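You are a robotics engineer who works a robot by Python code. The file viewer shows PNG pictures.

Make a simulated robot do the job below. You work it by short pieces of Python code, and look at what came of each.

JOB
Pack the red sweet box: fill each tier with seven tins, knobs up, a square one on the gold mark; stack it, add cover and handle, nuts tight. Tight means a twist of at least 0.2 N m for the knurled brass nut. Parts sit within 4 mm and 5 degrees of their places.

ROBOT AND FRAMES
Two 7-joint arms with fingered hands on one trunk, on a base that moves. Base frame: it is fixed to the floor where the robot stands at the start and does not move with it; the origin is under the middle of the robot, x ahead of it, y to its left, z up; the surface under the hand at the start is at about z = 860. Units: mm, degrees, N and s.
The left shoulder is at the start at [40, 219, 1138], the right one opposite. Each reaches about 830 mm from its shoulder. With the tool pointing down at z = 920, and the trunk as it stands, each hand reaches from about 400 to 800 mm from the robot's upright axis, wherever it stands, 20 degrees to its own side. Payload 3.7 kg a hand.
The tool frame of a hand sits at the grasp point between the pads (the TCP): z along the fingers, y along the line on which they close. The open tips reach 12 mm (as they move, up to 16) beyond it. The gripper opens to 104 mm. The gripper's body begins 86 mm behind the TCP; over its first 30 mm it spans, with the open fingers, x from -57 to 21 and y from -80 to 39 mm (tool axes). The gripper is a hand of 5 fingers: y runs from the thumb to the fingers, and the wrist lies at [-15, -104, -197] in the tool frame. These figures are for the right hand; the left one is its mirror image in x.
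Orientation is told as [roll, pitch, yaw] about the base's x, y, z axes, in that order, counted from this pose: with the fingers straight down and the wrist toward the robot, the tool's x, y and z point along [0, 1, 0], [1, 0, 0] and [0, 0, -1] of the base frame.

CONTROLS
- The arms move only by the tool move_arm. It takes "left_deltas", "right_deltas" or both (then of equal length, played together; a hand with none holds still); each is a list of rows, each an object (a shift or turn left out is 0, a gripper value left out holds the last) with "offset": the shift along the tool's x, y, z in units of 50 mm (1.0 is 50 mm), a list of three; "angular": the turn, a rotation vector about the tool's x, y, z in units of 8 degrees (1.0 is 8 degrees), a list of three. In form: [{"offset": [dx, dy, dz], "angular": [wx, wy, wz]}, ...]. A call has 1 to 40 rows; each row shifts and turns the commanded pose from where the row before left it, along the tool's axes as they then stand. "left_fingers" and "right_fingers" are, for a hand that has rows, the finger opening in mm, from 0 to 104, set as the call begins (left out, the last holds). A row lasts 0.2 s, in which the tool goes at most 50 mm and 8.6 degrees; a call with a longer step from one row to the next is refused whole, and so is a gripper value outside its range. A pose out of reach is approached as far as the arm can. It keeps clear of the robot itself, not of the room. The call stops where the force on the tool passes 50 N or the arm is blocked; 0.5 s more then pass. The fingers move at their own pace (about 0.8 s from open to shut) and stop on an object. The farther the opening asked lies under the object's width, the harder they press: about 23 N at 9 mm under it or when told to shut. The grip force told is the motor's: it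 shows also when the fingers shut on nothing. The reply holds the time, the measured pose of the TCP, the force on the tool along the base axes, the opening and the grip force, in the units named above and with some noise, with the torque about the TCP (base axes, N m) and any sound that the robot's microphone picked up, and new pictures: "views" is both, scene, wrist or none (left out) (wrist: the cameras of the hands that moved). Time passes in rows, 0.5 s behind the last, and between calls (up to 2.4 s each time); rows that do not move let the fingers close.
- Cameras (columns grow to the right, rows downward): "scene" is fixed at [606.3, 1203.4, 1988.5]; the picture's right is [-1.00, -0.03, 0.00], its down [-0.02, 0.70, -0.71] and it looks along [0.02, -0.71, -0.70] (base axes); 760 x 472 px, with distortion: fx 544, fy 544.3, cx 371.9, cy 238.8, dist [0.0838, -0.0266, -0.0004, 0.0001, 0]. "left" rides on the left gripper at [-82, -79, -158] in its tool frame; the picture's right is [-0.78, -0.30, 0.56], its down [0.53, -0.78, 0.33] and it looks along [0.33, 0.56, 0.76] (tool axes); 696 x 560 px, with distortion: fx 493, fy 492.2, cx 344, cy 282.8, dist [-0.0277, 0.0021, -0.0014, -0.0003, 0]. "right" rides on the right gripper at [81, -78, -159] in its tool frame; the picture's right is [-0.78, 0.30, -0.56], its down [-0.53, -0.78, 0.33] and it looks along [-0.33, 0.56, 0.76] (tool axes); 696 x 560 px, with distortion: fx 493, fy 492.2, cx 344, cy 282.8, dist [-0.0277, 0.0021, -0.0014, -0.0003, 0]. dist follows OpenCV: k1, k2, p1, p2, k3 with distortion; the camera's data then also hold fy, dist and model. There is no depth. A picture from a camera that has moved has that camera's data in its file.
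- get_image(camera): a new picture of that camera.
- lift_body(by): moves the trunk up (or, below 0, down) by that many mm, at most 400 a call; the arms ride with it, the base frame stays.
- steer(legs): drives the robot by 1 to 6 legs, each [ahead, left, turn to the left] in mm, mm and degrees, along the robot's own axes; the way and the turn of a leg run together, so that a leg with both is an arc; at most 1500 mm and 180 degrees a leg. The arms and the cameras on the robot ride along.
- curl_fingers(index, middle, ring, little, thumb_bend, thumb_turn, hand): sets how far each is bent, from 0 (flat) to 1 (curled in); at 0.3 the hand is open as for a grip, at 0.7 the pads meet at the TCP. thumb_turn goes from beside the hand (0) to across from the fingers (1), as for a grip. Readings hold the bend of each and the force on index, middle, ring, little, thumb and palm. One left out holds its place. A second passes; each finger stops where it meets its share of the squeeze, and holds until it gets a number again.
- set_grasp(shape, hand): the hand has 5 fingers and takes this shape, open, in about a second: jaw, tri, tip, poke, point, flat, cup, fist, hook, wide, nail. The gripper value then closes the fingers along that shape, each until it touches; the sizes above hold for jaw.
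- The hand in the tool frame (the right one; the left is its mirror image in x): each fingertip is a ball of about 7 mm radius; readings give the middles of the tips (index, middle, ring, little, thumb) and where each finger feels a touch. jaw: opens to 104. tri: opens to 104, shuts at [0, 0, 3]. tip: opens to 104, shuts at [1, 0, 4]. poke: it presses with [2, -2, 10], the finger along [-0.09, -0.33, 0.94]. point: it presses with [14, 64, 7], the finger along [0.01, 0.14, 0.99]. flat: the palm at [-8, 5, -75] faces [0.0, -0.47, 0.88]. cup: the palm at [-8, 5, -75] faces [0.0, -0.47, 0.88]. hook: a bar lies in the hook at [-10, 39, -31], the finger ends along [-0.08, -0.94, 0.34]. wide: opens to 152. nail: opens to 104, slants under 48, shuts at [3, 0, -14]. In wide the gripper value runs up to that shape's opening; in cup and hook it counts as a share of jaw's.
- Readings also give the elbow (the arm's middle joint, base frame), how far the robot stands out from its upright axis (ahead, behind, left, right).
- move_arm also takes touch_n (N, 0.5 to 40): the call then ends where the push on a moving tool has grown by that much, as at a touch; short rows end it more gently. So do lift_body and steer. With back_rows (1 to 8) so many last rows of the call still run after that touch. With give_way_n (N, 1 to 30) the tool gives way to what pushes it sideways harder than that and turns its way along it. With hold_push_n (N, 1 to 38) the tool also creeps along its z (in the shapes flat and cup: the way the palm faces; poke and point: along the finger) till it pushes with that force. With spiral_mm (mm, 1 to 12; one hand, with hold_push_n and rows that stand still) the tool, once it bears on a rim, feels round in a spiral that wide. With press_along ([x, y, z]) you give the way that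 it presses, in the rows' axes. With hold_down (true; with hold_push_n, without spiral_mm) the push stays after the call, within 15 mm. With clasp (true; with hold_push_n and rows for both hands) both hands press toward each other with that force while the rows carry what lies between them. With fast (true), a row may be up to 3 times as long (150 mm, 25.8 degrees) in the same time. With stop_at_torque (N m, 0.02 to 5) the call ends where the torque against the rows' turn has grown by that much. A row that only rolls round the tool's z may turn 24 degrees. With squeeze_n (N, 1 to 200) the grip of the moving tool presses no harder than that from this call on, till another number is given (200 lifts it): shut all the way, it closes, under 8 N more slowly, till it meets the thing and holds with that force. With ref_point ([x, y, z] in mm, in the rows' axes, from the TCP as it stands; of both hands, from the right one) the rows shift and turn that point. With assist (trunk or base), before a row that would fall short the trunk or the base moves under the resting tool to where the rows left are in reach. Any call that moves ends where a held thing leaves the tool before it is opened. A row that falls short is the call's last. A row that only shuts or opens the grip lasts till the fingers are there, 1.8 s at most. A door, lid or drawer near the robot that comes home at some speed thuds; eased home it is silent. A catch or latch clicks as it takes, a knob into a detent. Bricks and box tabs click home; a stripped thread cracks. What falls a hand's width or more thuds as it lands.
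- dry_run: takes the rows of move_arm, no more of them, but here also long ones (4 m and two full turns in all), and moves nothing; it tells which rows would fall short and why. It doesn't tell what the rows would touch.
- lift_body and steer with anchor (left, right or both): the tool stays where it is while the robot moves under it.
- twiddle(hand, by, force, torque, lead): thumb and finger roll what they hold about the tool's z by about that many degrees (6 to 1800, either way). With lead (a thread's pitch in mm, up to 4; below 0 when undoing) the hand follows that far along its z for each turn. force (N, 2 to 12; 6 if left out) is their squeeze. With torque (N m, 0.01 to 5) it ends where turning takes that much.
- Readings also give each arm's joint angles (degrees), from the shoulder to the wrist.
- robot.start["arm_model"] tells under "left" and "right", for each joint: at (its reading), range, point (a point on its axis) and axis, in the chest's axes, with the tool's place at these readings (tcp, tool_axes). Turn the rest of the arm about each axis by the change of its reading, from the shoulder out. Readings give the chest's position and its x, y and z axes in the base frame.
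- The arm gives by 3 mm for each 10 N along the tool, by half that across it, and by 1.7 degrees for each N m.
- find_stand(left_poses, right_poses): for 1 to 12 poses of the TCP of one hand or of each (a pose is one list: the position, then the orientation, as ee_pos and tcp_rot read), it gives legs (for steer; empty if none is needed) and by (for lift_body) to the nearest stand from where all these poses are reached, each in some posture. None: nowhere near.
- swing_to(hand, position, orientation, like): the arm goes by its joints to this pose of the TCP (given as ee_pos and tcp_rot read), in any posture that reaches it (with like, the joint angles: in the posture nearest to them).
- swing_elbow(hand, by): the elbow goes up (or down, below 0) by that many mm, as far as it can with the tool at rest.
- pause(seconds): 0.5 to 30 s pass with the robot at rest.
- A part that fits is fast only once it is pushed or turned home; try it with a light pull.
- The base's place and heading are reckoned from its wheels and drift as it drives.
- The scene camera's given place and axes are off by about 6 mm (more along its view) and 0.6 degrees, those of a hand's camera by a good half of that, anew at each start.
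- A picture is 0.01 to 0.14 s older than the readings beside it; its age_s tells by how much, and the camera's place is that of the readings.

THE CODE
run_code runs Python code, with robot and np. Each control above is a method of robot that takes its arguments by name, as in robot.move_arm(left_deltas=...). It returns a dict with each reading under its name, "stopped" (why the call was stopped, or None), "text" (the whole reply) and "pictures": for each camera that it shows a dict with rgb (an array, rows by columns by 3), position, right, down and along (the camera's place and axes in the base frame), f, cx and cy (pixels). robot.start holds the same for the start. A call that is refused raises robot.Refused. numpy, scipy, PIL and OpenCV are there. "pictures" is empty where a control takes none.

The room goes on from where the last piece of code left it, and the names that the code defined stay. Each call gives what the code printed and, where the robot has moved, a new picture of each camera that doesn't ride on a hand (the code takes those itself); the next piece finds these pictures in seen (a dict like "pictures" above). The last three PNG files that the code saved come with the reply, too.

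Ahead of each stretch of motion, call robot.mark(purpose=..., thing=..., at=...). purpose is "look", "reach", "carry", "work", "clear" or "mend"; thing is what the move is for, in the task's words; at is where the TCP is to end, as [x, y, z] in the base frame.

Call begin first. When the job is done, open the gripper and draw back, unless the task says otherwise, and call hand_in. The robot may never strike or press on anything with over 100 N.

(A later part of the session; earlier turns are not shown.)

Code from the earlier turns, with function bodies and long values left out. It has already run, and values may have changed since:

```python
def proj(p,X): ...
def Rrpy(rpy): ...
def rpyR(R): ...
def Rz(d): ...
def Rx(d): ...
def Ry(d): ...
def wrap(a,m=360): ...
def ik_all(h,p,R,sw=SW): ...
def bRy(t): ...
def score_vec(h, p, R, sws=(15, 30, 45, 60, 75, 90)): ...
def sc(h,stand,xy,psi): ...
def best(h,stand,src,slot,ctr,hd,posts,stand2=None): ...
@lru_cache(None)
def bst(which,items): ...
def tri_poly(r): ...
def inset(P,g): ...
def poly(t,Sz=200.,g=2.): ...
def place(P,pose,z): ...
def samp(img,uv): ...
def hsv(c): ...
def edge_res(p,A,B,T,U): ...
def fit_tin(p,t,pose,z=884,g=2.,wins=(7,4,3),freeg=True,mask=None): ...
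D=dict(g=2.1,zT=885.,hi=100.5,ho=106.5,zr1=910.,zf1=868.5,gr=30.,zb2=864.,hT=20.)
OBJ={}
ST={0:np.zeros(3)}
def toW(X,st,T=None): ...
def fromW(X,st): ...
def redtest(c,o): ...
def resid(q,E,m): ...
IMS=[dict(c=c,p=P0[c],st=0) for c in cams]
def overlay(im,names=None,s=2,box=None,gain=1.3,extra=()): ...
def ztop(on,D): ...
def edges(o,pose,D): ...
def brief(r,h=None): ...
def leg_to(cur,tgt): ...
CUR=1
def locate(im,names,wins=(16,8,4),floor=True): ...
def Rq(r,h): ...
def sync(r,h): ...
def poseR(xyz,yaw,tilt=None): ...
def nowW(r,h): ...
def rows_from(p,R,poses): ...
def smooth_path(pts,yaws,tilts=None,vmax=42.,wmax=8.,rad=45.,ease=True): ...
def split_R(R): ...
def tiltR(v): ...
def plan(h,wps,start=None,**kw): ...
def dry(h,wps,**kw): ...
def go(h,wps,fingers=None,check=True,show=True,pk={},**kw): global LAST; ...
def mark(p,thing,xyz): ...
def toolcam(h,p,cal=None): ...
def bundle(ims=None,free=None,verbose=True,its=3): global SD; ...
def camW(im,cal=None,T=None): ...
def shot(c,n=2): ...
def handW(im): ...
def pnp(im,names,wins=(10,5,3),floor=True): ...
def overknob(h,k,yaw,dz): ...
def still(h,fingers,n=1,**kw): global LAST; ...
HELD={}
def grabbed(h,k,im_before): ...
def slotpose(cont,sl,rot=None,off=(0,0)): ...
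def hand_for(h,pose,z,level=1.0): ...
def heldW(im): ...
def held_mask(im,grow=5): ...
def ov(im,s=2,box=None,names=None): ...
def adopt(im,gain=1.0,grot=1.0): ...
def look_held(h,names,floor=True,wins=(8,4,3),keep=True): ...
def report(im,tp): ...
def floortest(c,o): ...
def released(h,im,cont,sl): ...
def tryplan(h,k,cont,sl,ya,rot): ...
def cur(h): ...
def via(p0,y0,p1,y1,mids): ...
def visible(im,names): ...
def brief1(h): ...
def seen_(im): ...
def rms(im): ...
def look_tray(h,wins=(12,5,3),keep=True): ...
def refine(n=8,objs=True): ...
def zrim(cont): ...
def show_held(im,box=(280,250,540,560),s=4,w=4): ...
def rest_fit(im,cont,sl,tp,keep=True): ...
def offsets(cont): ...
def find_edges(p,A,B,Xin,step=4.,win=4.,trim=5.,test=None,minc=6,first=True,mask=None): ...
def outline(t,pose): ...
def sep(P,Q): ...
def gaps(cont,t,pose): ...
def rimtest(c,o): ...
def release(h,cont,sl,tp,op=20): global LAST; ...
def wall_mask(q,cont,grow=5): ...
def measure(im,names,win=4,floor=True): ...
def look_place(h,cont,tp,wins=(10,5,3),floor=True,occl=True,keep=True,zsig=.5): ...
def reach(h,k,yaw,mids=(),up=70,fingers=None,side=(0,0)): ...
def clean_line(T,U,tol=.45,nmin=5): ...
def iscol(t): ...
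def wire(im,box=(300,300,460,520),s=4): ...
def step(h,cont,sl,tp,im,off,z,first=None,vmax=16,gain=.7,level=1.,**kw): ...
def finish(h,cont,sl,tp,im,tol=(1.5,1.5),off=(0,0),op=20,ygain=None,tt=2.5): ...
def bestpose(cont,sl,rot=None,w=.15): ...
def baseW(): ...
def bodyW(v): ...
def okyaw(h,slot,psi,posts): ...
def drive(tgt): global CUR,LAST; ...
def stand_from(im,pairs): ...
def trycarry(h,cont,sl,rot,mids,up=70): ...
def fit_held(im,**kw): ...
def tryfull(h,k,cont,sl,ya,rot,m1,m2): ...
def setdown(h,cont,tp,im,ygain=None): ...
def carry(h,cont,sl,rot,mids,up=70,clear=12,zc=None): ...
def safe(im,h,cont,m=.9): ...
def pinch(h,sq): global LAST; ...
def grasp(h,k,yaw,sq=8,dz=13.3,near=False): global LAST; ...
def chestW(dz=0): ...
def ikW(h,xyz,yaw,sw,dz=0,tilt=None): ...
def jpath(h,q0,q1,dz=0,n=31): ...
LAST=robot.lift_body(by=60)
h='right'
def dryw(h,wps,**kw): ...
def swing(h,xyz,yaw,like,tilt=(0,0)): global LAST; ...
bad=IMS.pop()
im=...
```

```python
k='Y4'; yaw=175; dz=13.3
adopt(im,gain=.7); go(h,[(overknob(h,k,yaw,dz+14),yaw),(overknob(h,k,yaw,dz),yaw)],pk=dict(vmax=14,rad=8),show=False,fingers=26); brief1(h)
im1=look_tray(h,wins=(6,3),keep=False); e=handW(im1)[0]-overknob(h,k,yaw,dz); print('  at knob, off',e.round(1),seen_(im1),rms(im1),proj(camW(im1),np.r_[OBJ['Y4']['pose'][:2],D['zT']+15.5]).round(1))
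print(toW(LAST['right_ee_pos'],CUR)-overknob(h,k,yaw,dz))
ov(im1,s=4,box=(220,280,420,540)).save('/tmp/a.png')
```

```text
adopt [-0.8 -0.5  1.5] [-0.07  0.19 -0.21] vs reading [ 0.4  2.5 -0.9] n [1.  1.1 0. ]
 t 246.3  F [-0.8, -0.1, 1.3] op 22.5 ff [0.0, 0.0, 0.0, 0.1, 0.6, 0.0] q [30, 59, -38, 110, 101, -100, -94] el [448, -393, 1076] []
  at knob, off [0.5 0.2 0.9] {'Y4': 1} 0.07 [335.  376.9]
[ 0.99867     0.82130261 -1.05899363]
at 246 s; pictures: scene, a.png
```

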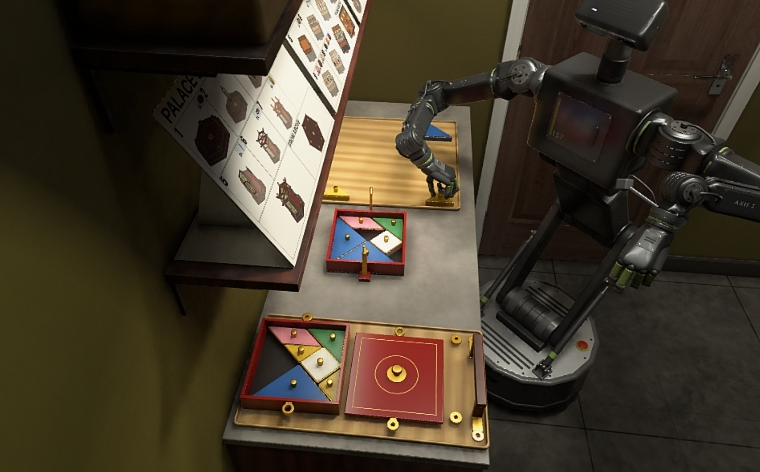

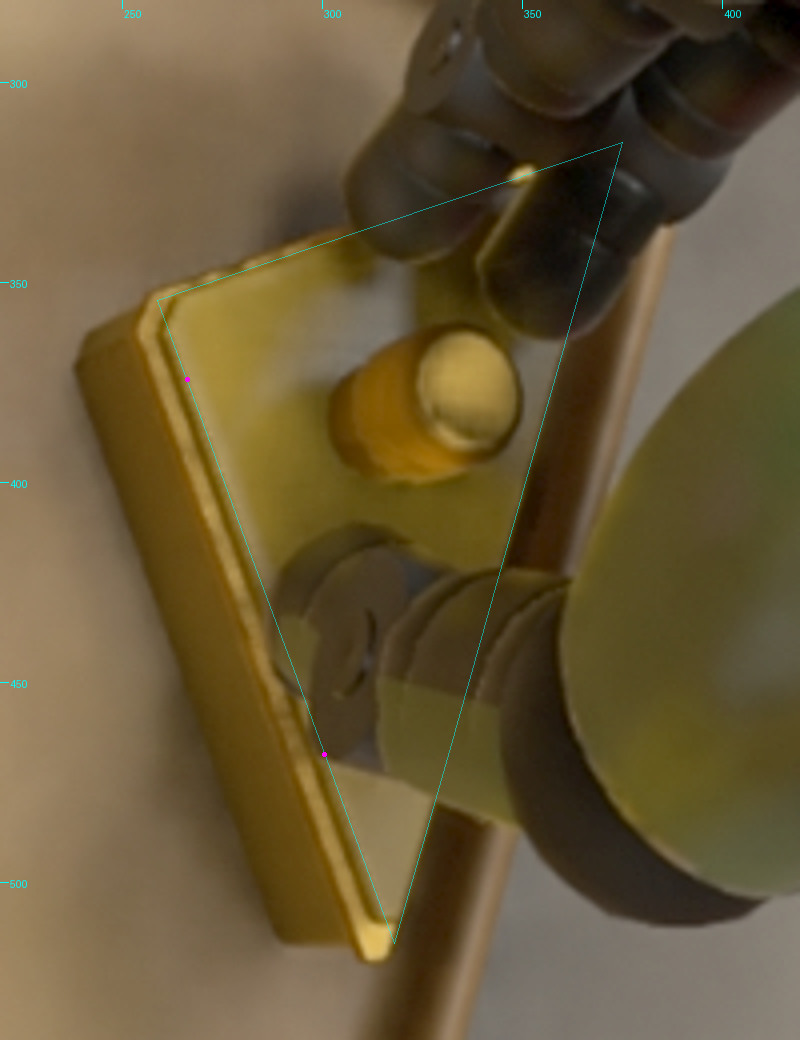

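```python
pinch(h,8); grabbed(h,k,im1); im=shot(h); fit_held(im,tsig=1); wire(im,box=(220,280,420,540)).save('/tmp/a.png'); print(HELD[h]['p'].round(1),HELD[h]['R'].round(3))
```

```text
t 248.0  F [-0.9, -0.1, 0.2] op 5.9 ff [2.8, 2.9, 0.1, 0.0, 4.8, 0.0] q [30, 59, -38, 110, 101, -100, -94] el [450, -396, 1077] []
 t 248.5  F [-0.2, -0.2, -0.3] op 6.6 ff [4.3, 4.1, 0.0, 0.0, 5.7, 0.1] q [30, 59, -38, 110, 101, -100, -94] el [450, -396, 1077] []
 t 249.0  F [0.2, 0.0, 0.3] op 6.1 ff [3.7, 4.1, 0.0, 0.0, 6.3, 0.0] q [30, 59, -38, 110, 101, -100, -94] el [450, -396, 1077] []
  grip 8.1 [[8.3, 7.8, 4.4], [-8.9, 11.0, 2.2], [-1.3, -11.8, 2.5]] [[5.0, 4.7, 3.6], [-5.7, 7.2, 4.2], None, None, [-1.8, -5.4, 3.6]]
  held shift [-2.   1.1  0.5 -0.3  0.6  1.4] sd [0.5 0.5 0.2] pts [18, 10, 38] eo [-0.8 -0.5 -0.2] rms 0.14 knob [-1.3  2.6  3.7] tilt [-0.3 -0.4]
[-1.3  2.6 13.7] [[-0.053 -0.999 -0.005]
 [-0.999  0.053 -0.007]
 [ 0.007  0.005 -1.   ]]
at 249 s; pictures: scene, a.png
```

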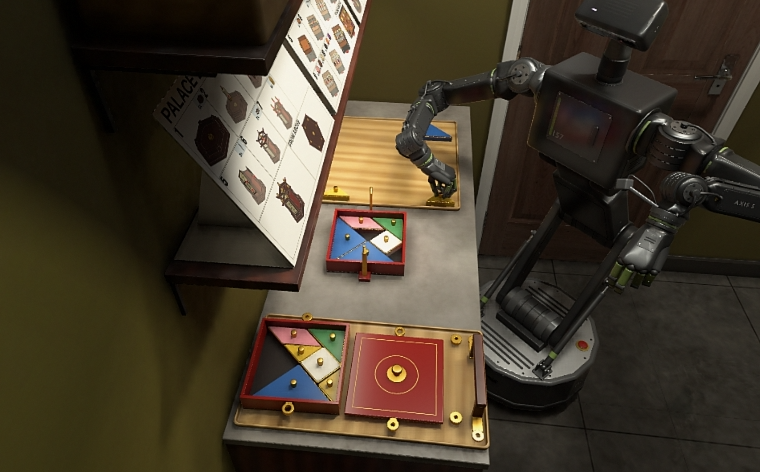

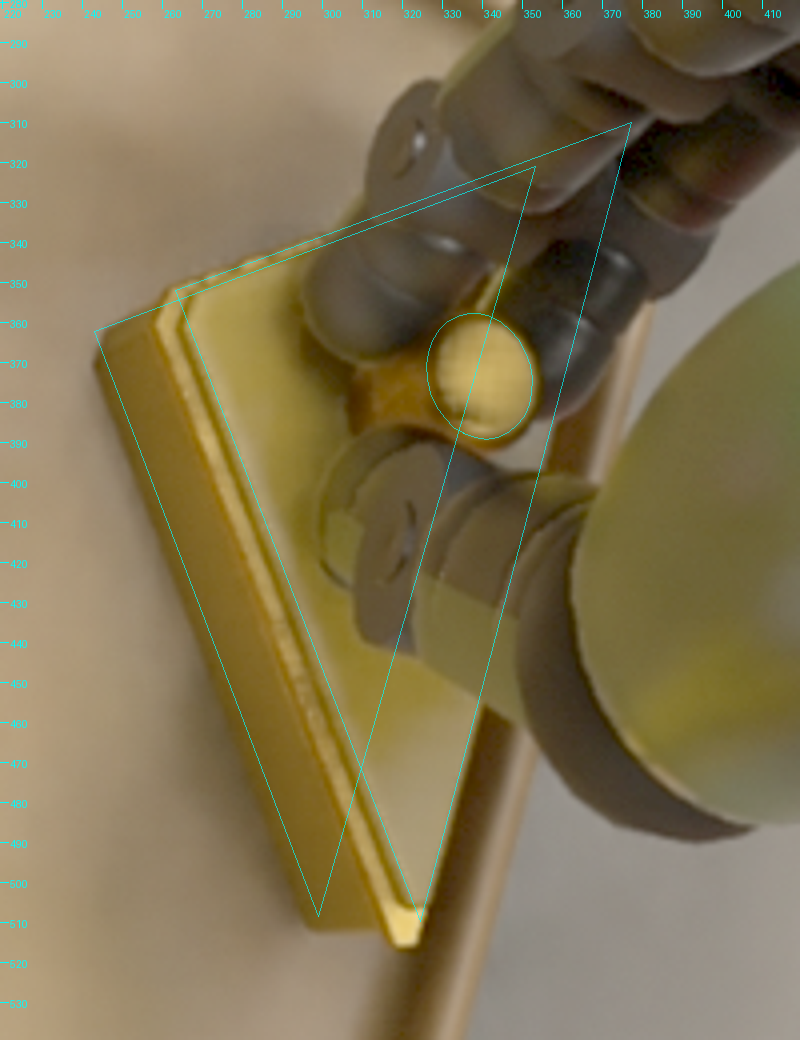

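```python
fit_held(im,tsig=1,knob=(340.2,375.5))
tp=slotpose('box','S2',180)
mark('carry','small yellow tin into the lower tier',hand_for(h,tp,ztop('box',D))[0])
p0,y0,t0=cur(h); go(h,[(p0+[0,0,22],y0)],pk=dict(vmax=6),show=False); brief1(h)
assert LAST['right_opening']>4 and LAST['right_finger forces'][4]>3
trycarry(h,'box','S2',-180,[(500,-40,1040)])
im,tp=carry(h,'box','S2',-180,[(500,-40,1040)],up=50,clear=12,zc=1030)
ov(im,s=2).save('/tmp/a.png'); wire(im,box=(220,280,420,540)).save('/tmp/b.png')
```

```text
held shift [ 0.6  0.2  0.3 -0.4  0.4  0.1] sd [0.6 0.5 0.2] pts [19, 9, 38] eo [-0.4 -1.6 -0.2] rms 0.14 knob [-1.8  2.3  3.9] tilt [-0.7 -0.7]
 t 250.2  F [0.6, 0.5, 0.0] op 6.1 ff [3.8, 4.1, 0.1, 0.1, 6.2, 0.0] q [32, 60, -36, 111, 104, -102, -92] el [450, -391, 1081] []
27 every row is in reach
 t 256.7  F [-0.6, -0.1, -0.4] op 6.0 ff [3.9, 4.4, 0.0, 0.0, 6.2, 0.1] q [55, 33, -49, 90, 21, -102, 77] el [479, -228, 1074] []
  held shift [ 0.3 -0.   0.   0.5  0.   0.7] sd [0.6 0.9 0.5] pts [18, 10, 47] eo [ 0.1  0.  -0.2] rms 0.11 knob [-1.9  2.1  4.2] tilt [-0.2 -0.8]
  tin off [-0.88 -1.18] yaw 0.87 z 938.6 tilt [-1.  -0.2] seen {'box_L2': 3, 'box_L1': 3, 'box_M': 2, 'box_Sq': 4, 'box': 6} res 0.86
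at 257 s; pictures: scene, a.png, b.png
```

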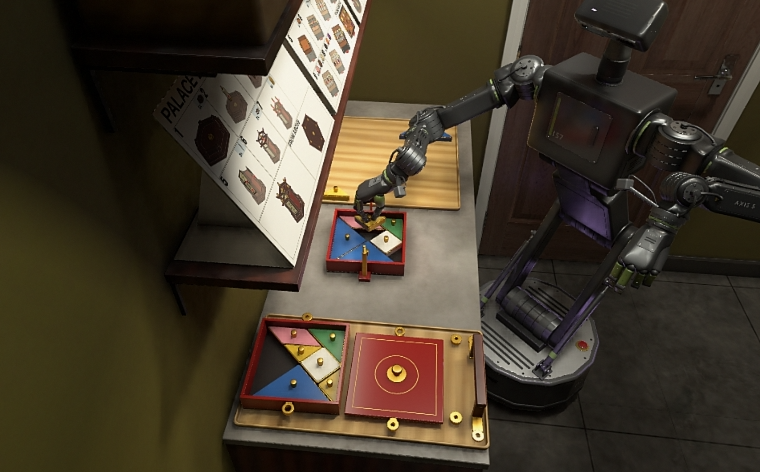

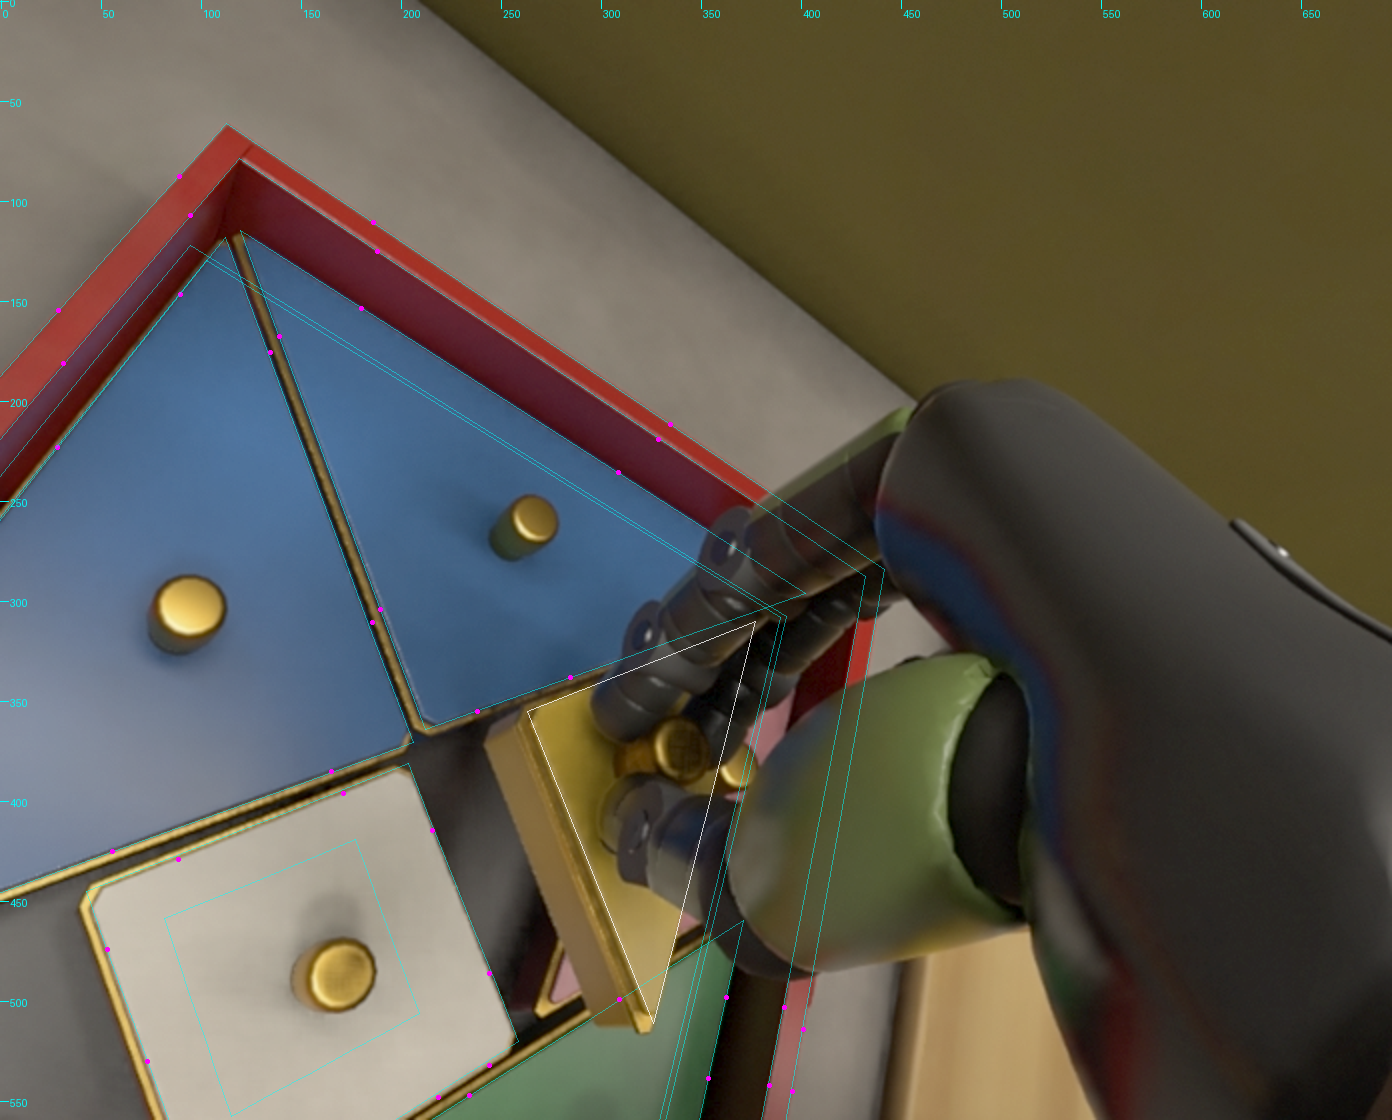

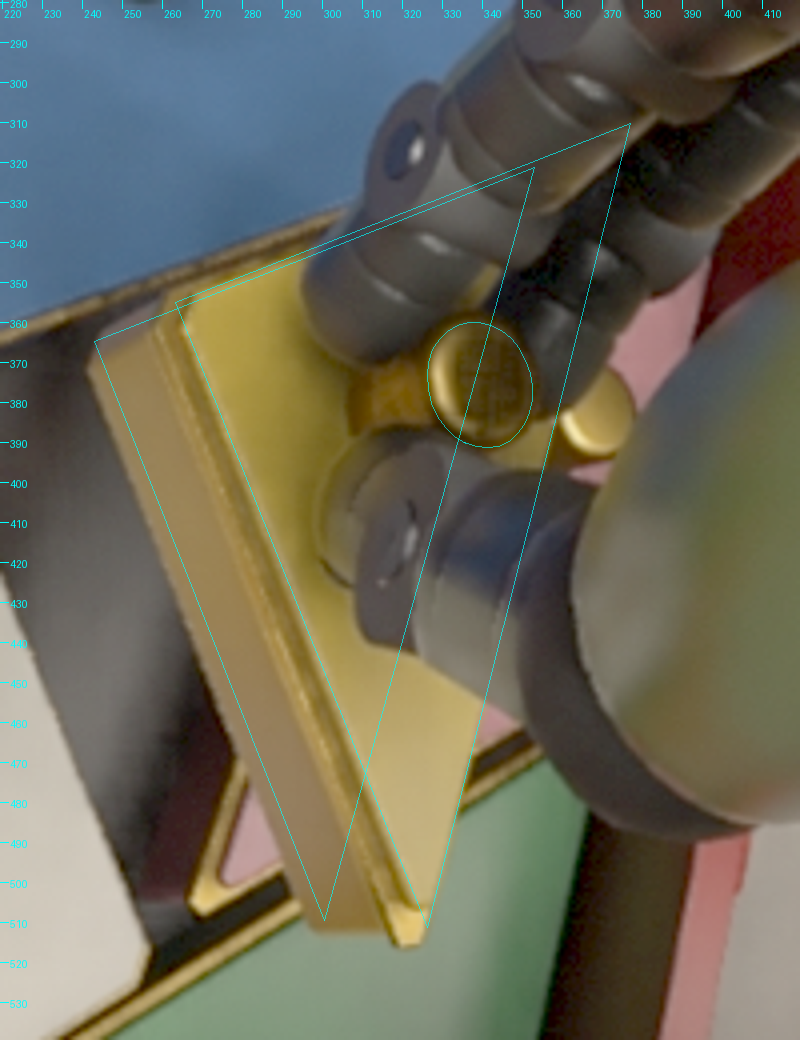

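```python
bundle(verbose=False); print({k:v.round(1) for k,v in im['r'].items()}); offsets('box'); report(im,tp)
tp=bestpose('box','S2',-180)
```

```text
{'box': array([-0.2,  0.1,  0.7,  0.6, -0.1,  0. ,  0.1,  0.3,  0.4,  0.2, -0.3,
       -0.3]), 'box_L2': array([ 0.1,  0. ,  0. ,  0.1,  0. , -0. ]), 'box_L1': array([-0. , -0.1, -0.5, -0.5,  2. ,  1.3]), 'box_M': array([ 0.3,  0.4, -0.1, -0.1]), 'box_Sq': array([-0.7, -1.4,  0.1, -0.2,  0.8,  0.7, -0.4, -0.9])}
  box_P [ 1.8 -0.3] -0.92
  box_L2 [1.2 0.2] -0.05
  box_L1 [ 0.3 -1.6] 0.12
  box_M [ 0.5 -0.7] 0.31
  box_Sq [-1.7 -0.3] 0.64
  tin off [-0.89 -1.08] yaw 0.85 z 938.6 tilt [-1.  -0.2] seen {'box_L2': 3, 'box_L1': 3, 'box_M': 2, 'box_Sq': 4, 'box': 6} res 0.6
  best [ 0.31  0.56 -0.39] {'wall': 52.4, 'P': 3.6, 'L2': 4.0, 'L1': 5.1, 'M': 8.1, 'Sq': 3.8}
at 257 s; pictures: none, as the robot has not moved
```

```python
cont,sl='box','S2'; zt=ztop(cont,D)
im=step(h,cont,sl,tp,im,(0,0),zt+25,gain=.7,vmax=12)
if safe(im,h,cont,1.5):
    im=step(h,cont,sl,tp,im,(0,0),zt+5,gain=.8,vmax=9,touch_n=3)
ov(im,s=2).save('/tmp/a.png'); wire(im,box=(220,280,420,540)).save('/tmp/b.png')
```

```text
adopt [-2.3 -1.4 -3.4] [ 0.03 -0.18  0.1 ] vs reading [-0.  -0.3  0.2] n [ 0.4  0.2 -0.2]
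 t 257.9  F [0.8, -0.1, -1.0] op 3.9 ff [6.5, 6.6, 0.0, 0.0, 6.7, 0.0] q [53, 32, -49, 86, 20, -99, 78] el [474, -226, 1064] []
  held shift [ 0.1 -0.3  0.1 -2.5 -1.7  1. ] sd [0.6 0.8 0.5] pts [20, 11, 47] eo [ 0.1 -0.2 -0.2] rms 0.12 knob [-1.6  2.   4.1] tilt [-2.6  1.1]
  tin off [1.58 1.56] yaw 1.4 z 914.4 tilt [ 1.6 -2.6] seen {'box_L2': 2, 'box_L1': 3, 'box_M': 2, 'box_Sq': 3, 'box': 6} res 0.63
  gaps {'wall': 53.5, 'P': 4.1, 'L2': 1.0, 'L1': 3.5, 'M': 9.9, 'Sq': 4.6}
at 258 s; pictures: scene, a.png, b.png
```

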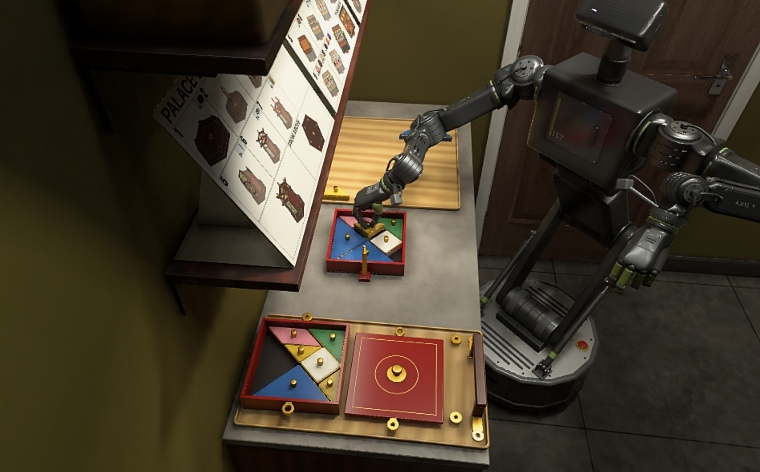

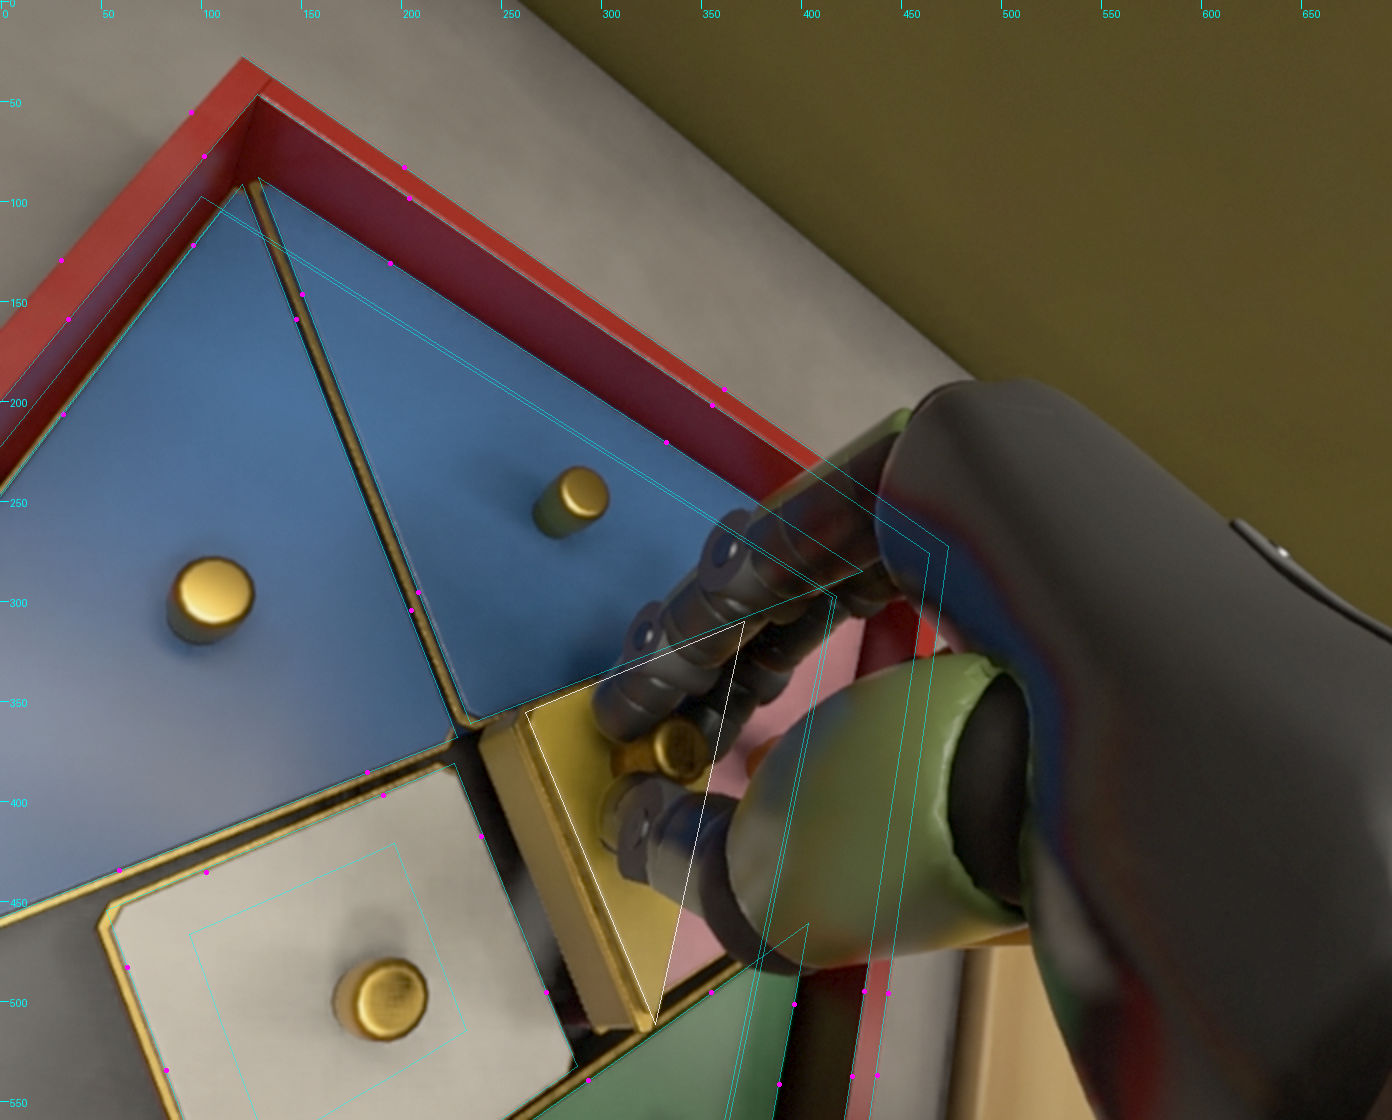

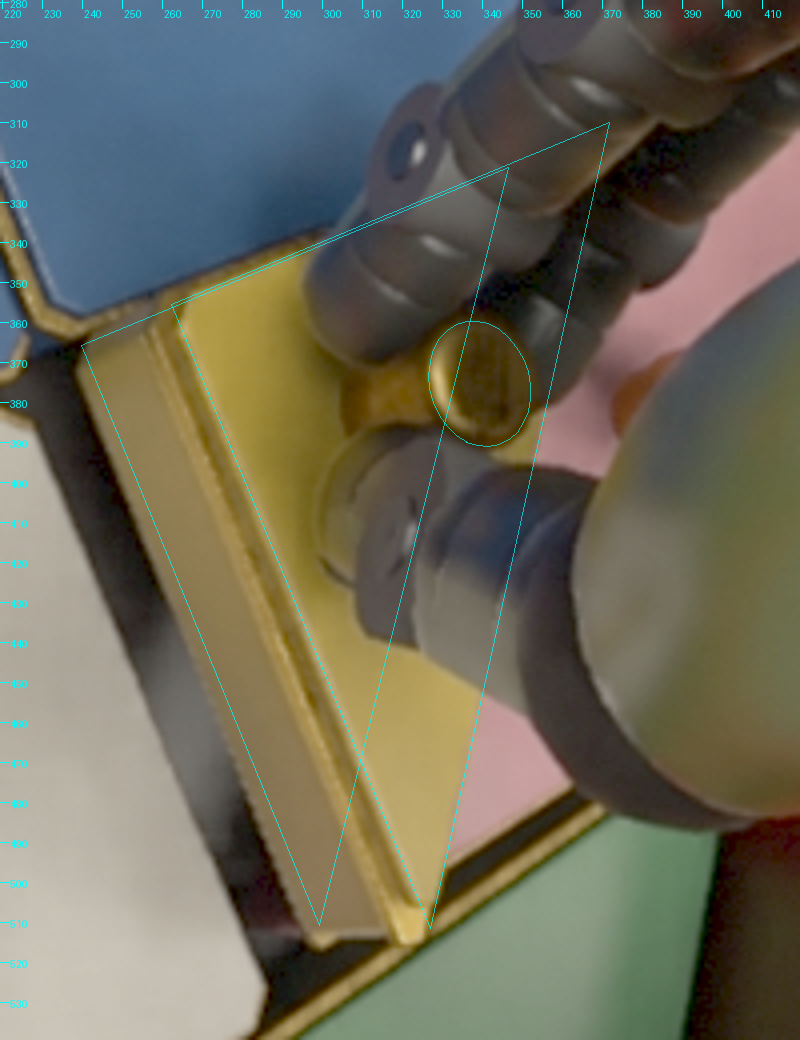

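```python
im=step(h,cont,sl,tp,im,(0,0),zt+6,first=((0,0),zt+24),gain=.8,vmax=8,level=.8,touch_n=3)
ov(im,s=2).save('/tmp/a.png'); wire(im,box=(220,280,420,540)).save('/tmp/b.png')
```

```text
adopt [2.  0.7 1. ] [ 0.09 -0.    0.2 ] vs reading [-0.4 -0.7  0.9] n [ 0.2 -0.5  0.4]
 t 259.4  F [0.2, 1.0, 0.1] op 4.1 ff [5.6, 5.8, 0.0, 0.0, 7.1, 0.0] q [52, 30, -51, 85, 17, -100, 79] el [470, -219, 1055] []
  held shift [ 0.   0.2 -0.   0.9  0.2 -1.4] sd [0.6 0.8 0.5] pts [20, 11, 47] eo [ 0.2  0.1 -0. ] rms 0.12 knob [-1.9  2.   4.2] tilt [-1.7  0.8]
  tin off [-0.15 -0.85] yaw -1.32 z 896.0 tilt [0.2 0.1] seen {'box_P': 1, 'box_L2': 3, 'box_L1': 3, 'box_M': 2, 'box_Sq': 2, 'box': 6} res 0.54
  gaps {'wall': 50.6, 'P': 2.5, 'L2': 4.3, 'L1': 5.9, 'M': 7.8, 'Sq': 3.3}
at 259 s; pictures: scene, a.png, b.png
```

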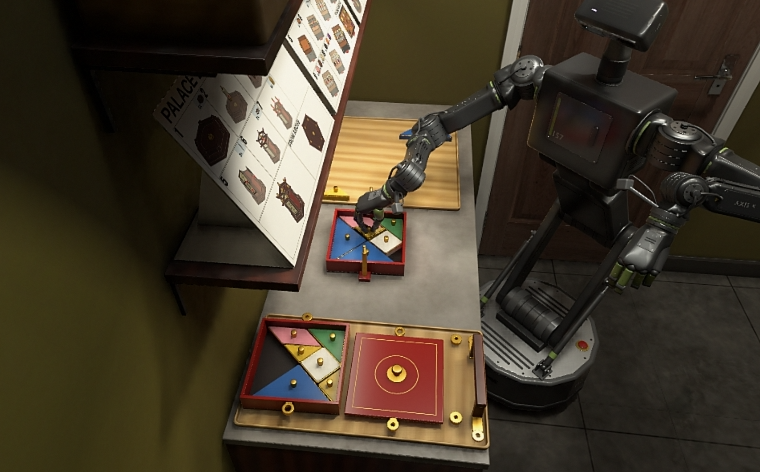

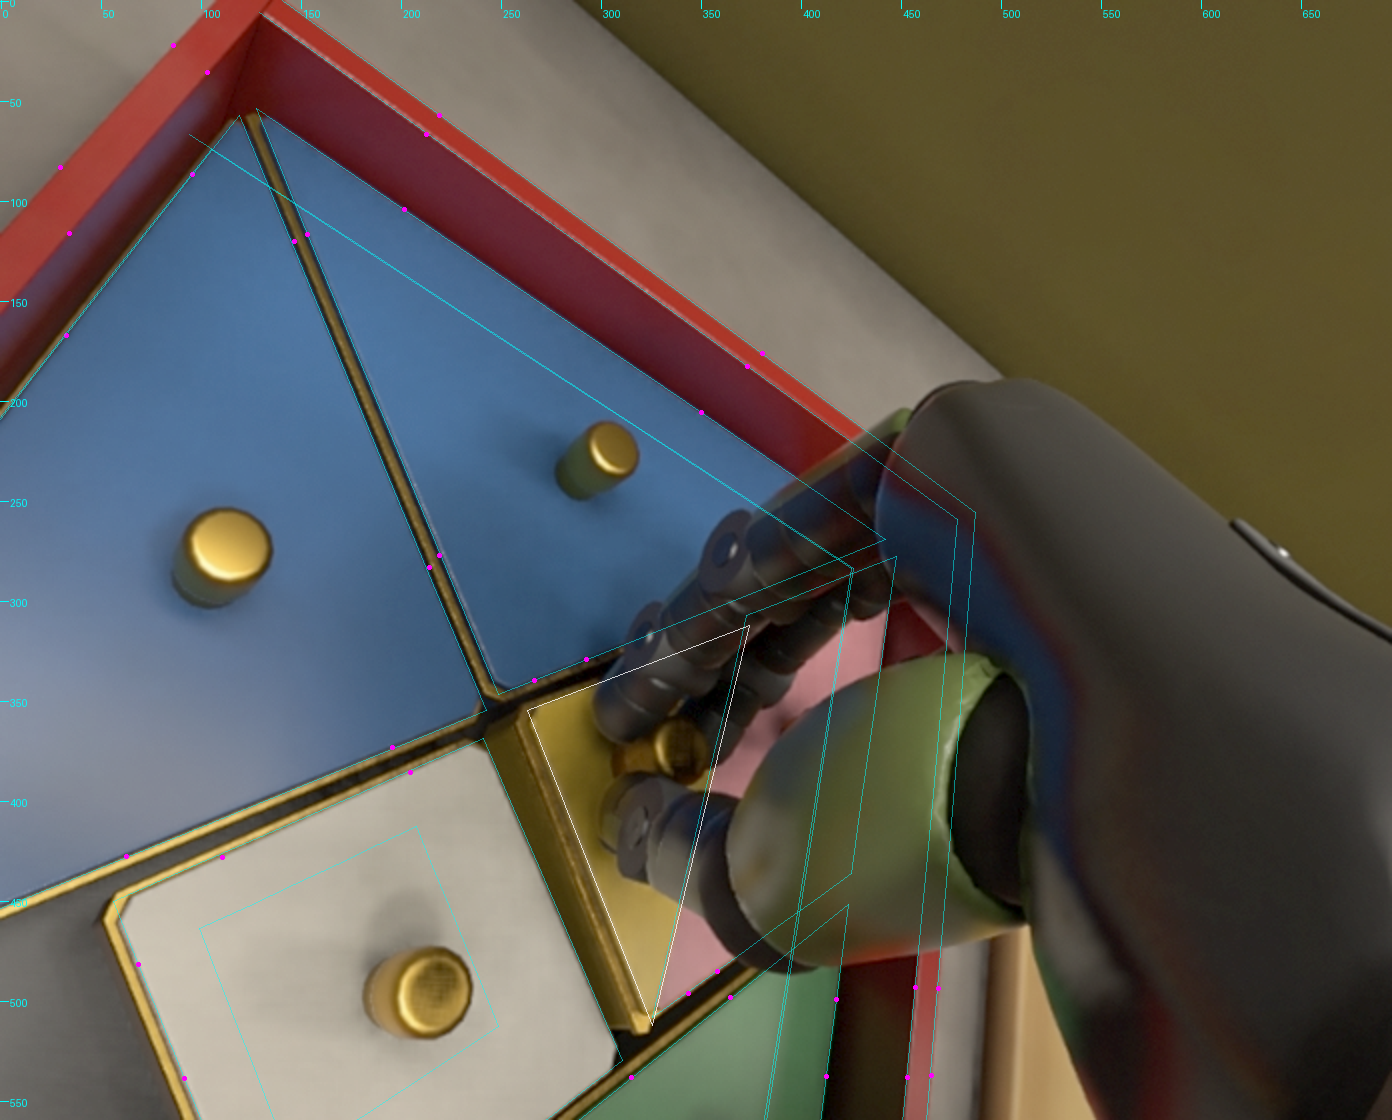

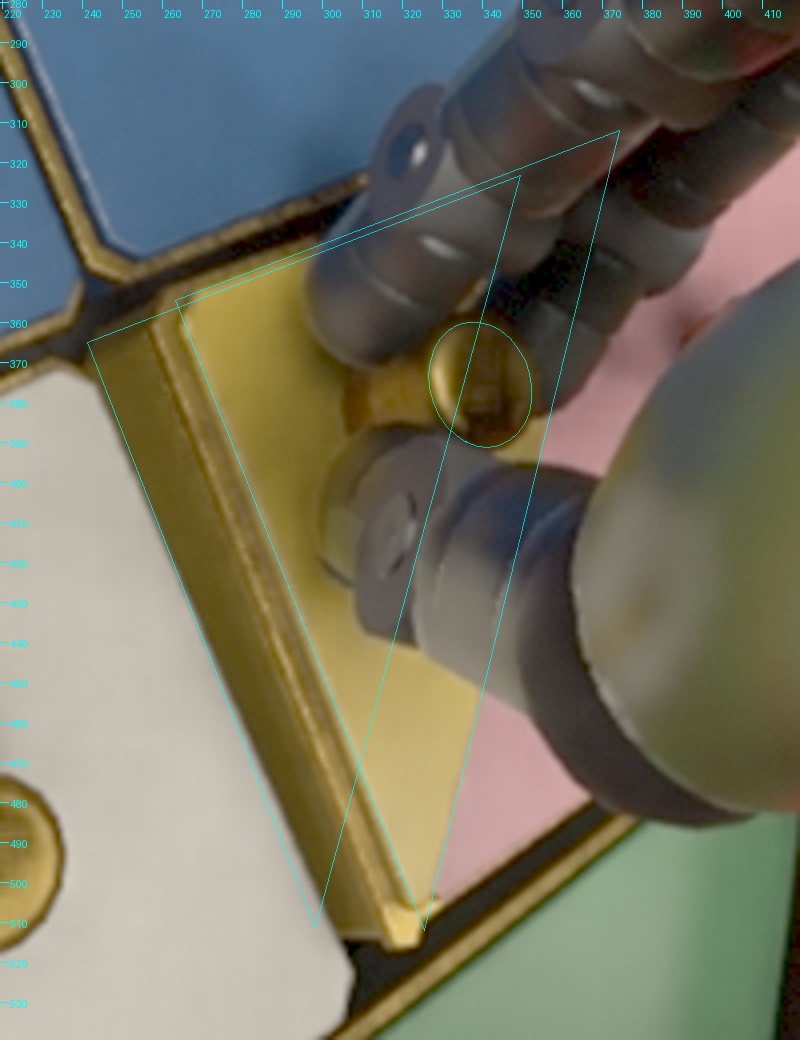

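```python
im,ok=finish(h,cont,sl,tp,im,tol=(2,2.5),op=19); print(ok)
ov(im,s=2).save('/tmp/a.png')
```

```text
adopt [-0.2 -0.5  1.8] [ 0.23  0.13 -0.08] vs reading [-0.1  0.1 -0.2] n [-0.3  0.6 -0.4]
 t 260.9 STOP stopped in row 4 (right hand): the force on the tool changed by as much as was asked; the  F [0.2, 0.0, 0.9] op 4.1 ff [5.8, 5.8, 0.0, 0.0, 7.3, 0.0] q [52, 30, -51, 84, 17, -98, 79] el [468, -221, 1053] []
  held shift [-0.   0.1 -0.1 -0.4  0.5 -0.6] sd [0.6 0.8 0.5] pts [21, 11, 47] eo [ 0.2  0.2 -0. ] rms 0.08 knob [-2.   2.   4.3] tilt [-2.2  0.4]
  tin off [0.72 1.57] yaw -0.87 z 887.9 tilt [-0.4 -0.2] seen {'box_P': 1, 'box_L2': 3, 'box_L1': 3, 'box_M': 2, 'box_Sq': 2, 'box': 6} res 0.51
  adopt [0.5 0.  0.5] [ 0.03 -0.11  0.08] vs reading [0.5 0.  0.5] n [1.  0.8 0.8]
  gaps {'wall': 53.3, 'P': 5.3, 'L2': 2.1, 'L1': 3.5, 'M': 10.0, 'Sq': 2.6}
 t 262.2  F [-0.6, -0.1, -0.5] op 20.0 ff [0.0, 0.1, 0.0, 0.0, 0.0, 0.1] q [52, 30, -51, 84, 17, -98, 79] el [468, -220, 1052] []
  held shift [-0.3 -0.4 -0.3  0.2 -0.1 -0. ] sd [0.4 0.5 0.3] pts [26, 16, 31] eo [0. 0. 0.] rms 0.08 knob [-1.5  2.3  4.6] tilt [-2.   0.5]
  tin off [0.58 0.8 ] yaw -0.97 z 887.4 tilt [-0.2 -0.1] seen {'box_L2': 3, 'box_L1': 3, 'box_M': 2, 'box_Sq': 2, 'box': 6} res 0.54
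  adopt [-0.5 -1.1 -0.2] [ 0.05 -0.01 -0.08] vs reading [-0.2  0.1  0.2] n [0.9 0.4 0.6]
  rests box_S2 [0.17 1.23] -1.0 edges 1 [0. 0.]
True
at 262 s; pictures: scene, a.png
```

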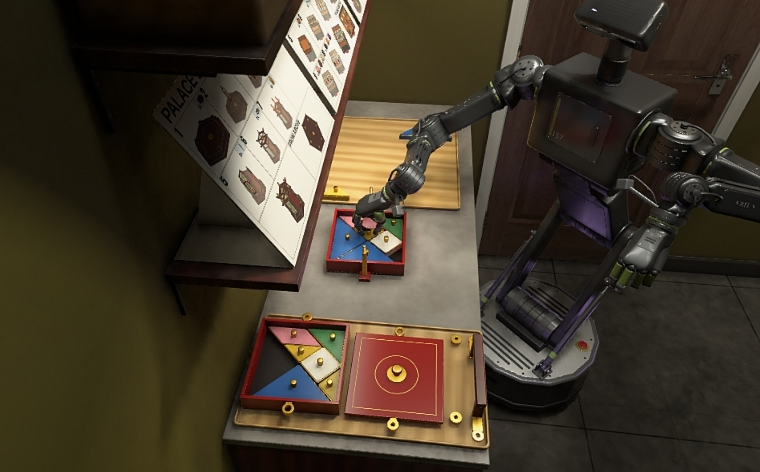

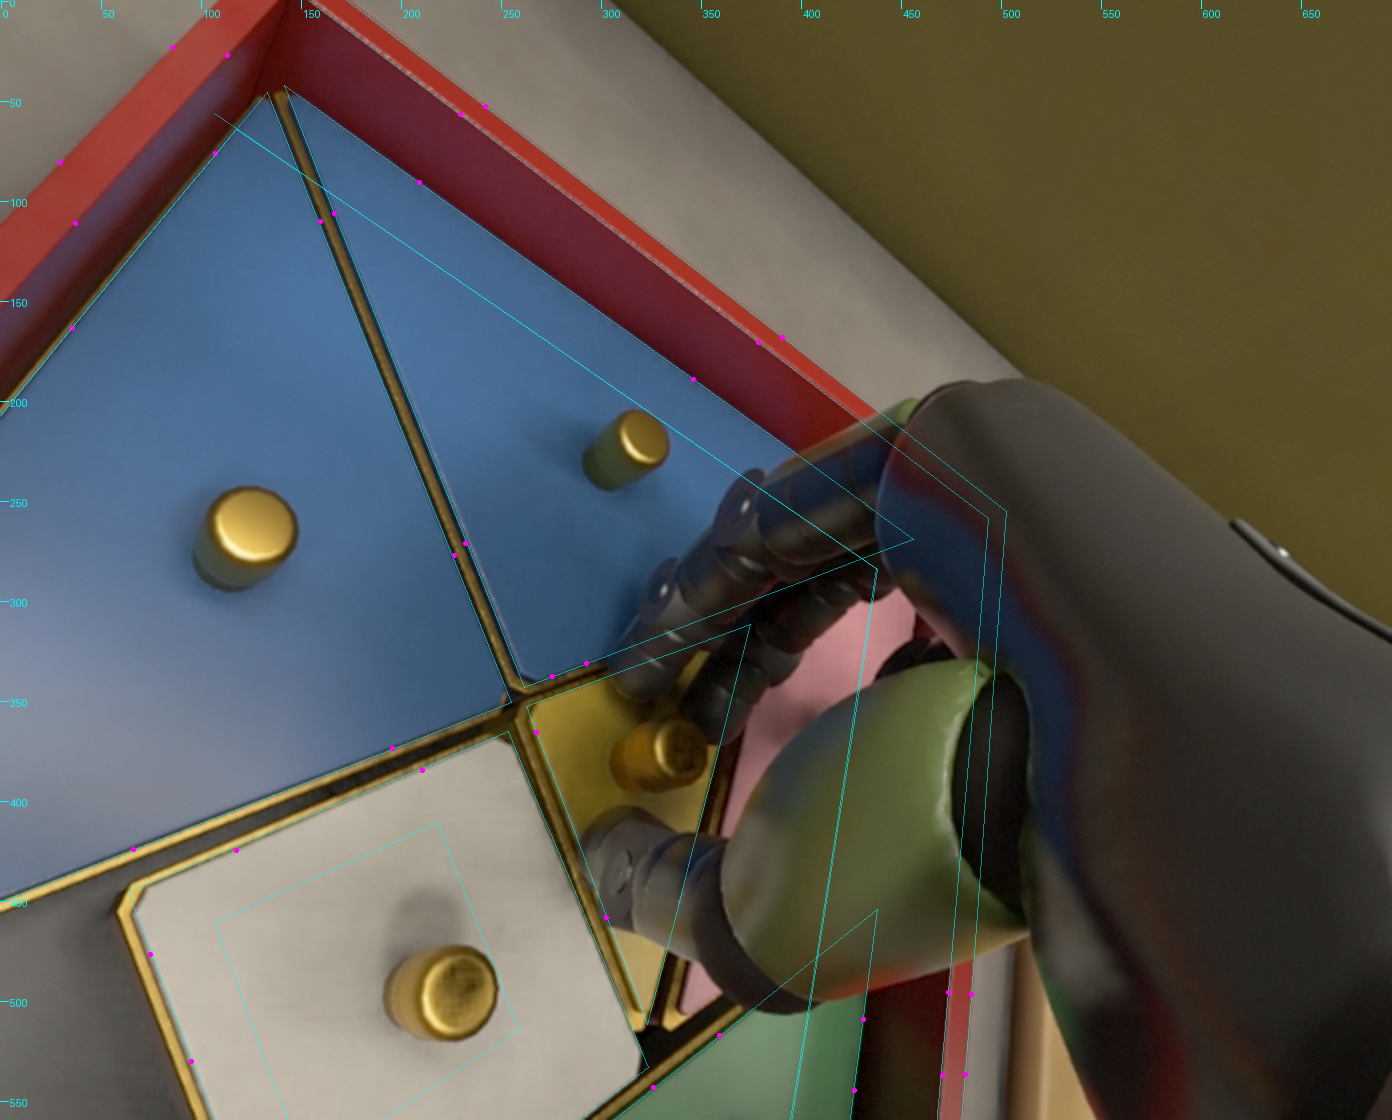

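```python
for ya in (-8,0):
    tryfull(h,'Y1','box','S1',ya,90,[(700,-40,1035)],[(700,-100,1040),(600,40,1045)])
```

```text
Y1 -8 17 every row is in reach
Y1 0 17 every row is in reach
at 262 s; pictures: scene
```

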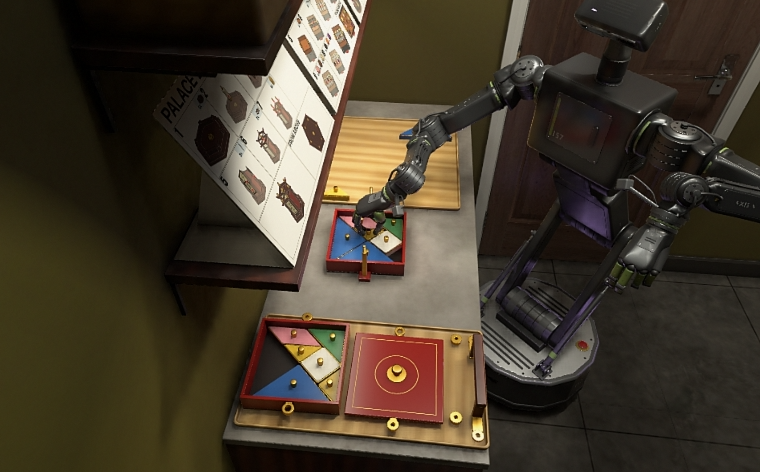

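```python
reach(h,'Y1',-8,mids=[(700,-40,1025),(750,-125,1015)],up=100,fingers=None)
im=look_tray(h,keep=False,wins=(8,4,3)); print(seen_(im),rms(im),im['n'].round(2)); print((handW(im)[0]-overknob(h,'Y1',-8,44)).round(1),proj(camW(im),np.r_[OBJ['Y1']['pose'][:2],D['zT']+15.5]).round(1))
ov(im,s=2).save('/tmp/a.png')
```

```text
t 265.4  F [0.5, -0.5, -0.7] op 20.0 ff [0.0, 0.1, 0.0, 0.1, 0.1, 0.0] q [42, 56, -36, 84, 32, -81, 63] el [470, -362, 1093] []
{'Y1': 3} 0.39 [ 0.2  -0.46  0.13  0.   -0.01 -0.02]
[ 1.9  2.8 -1.3] [302.5 397.5]
at 265 s; pictures: scene, a.png
```

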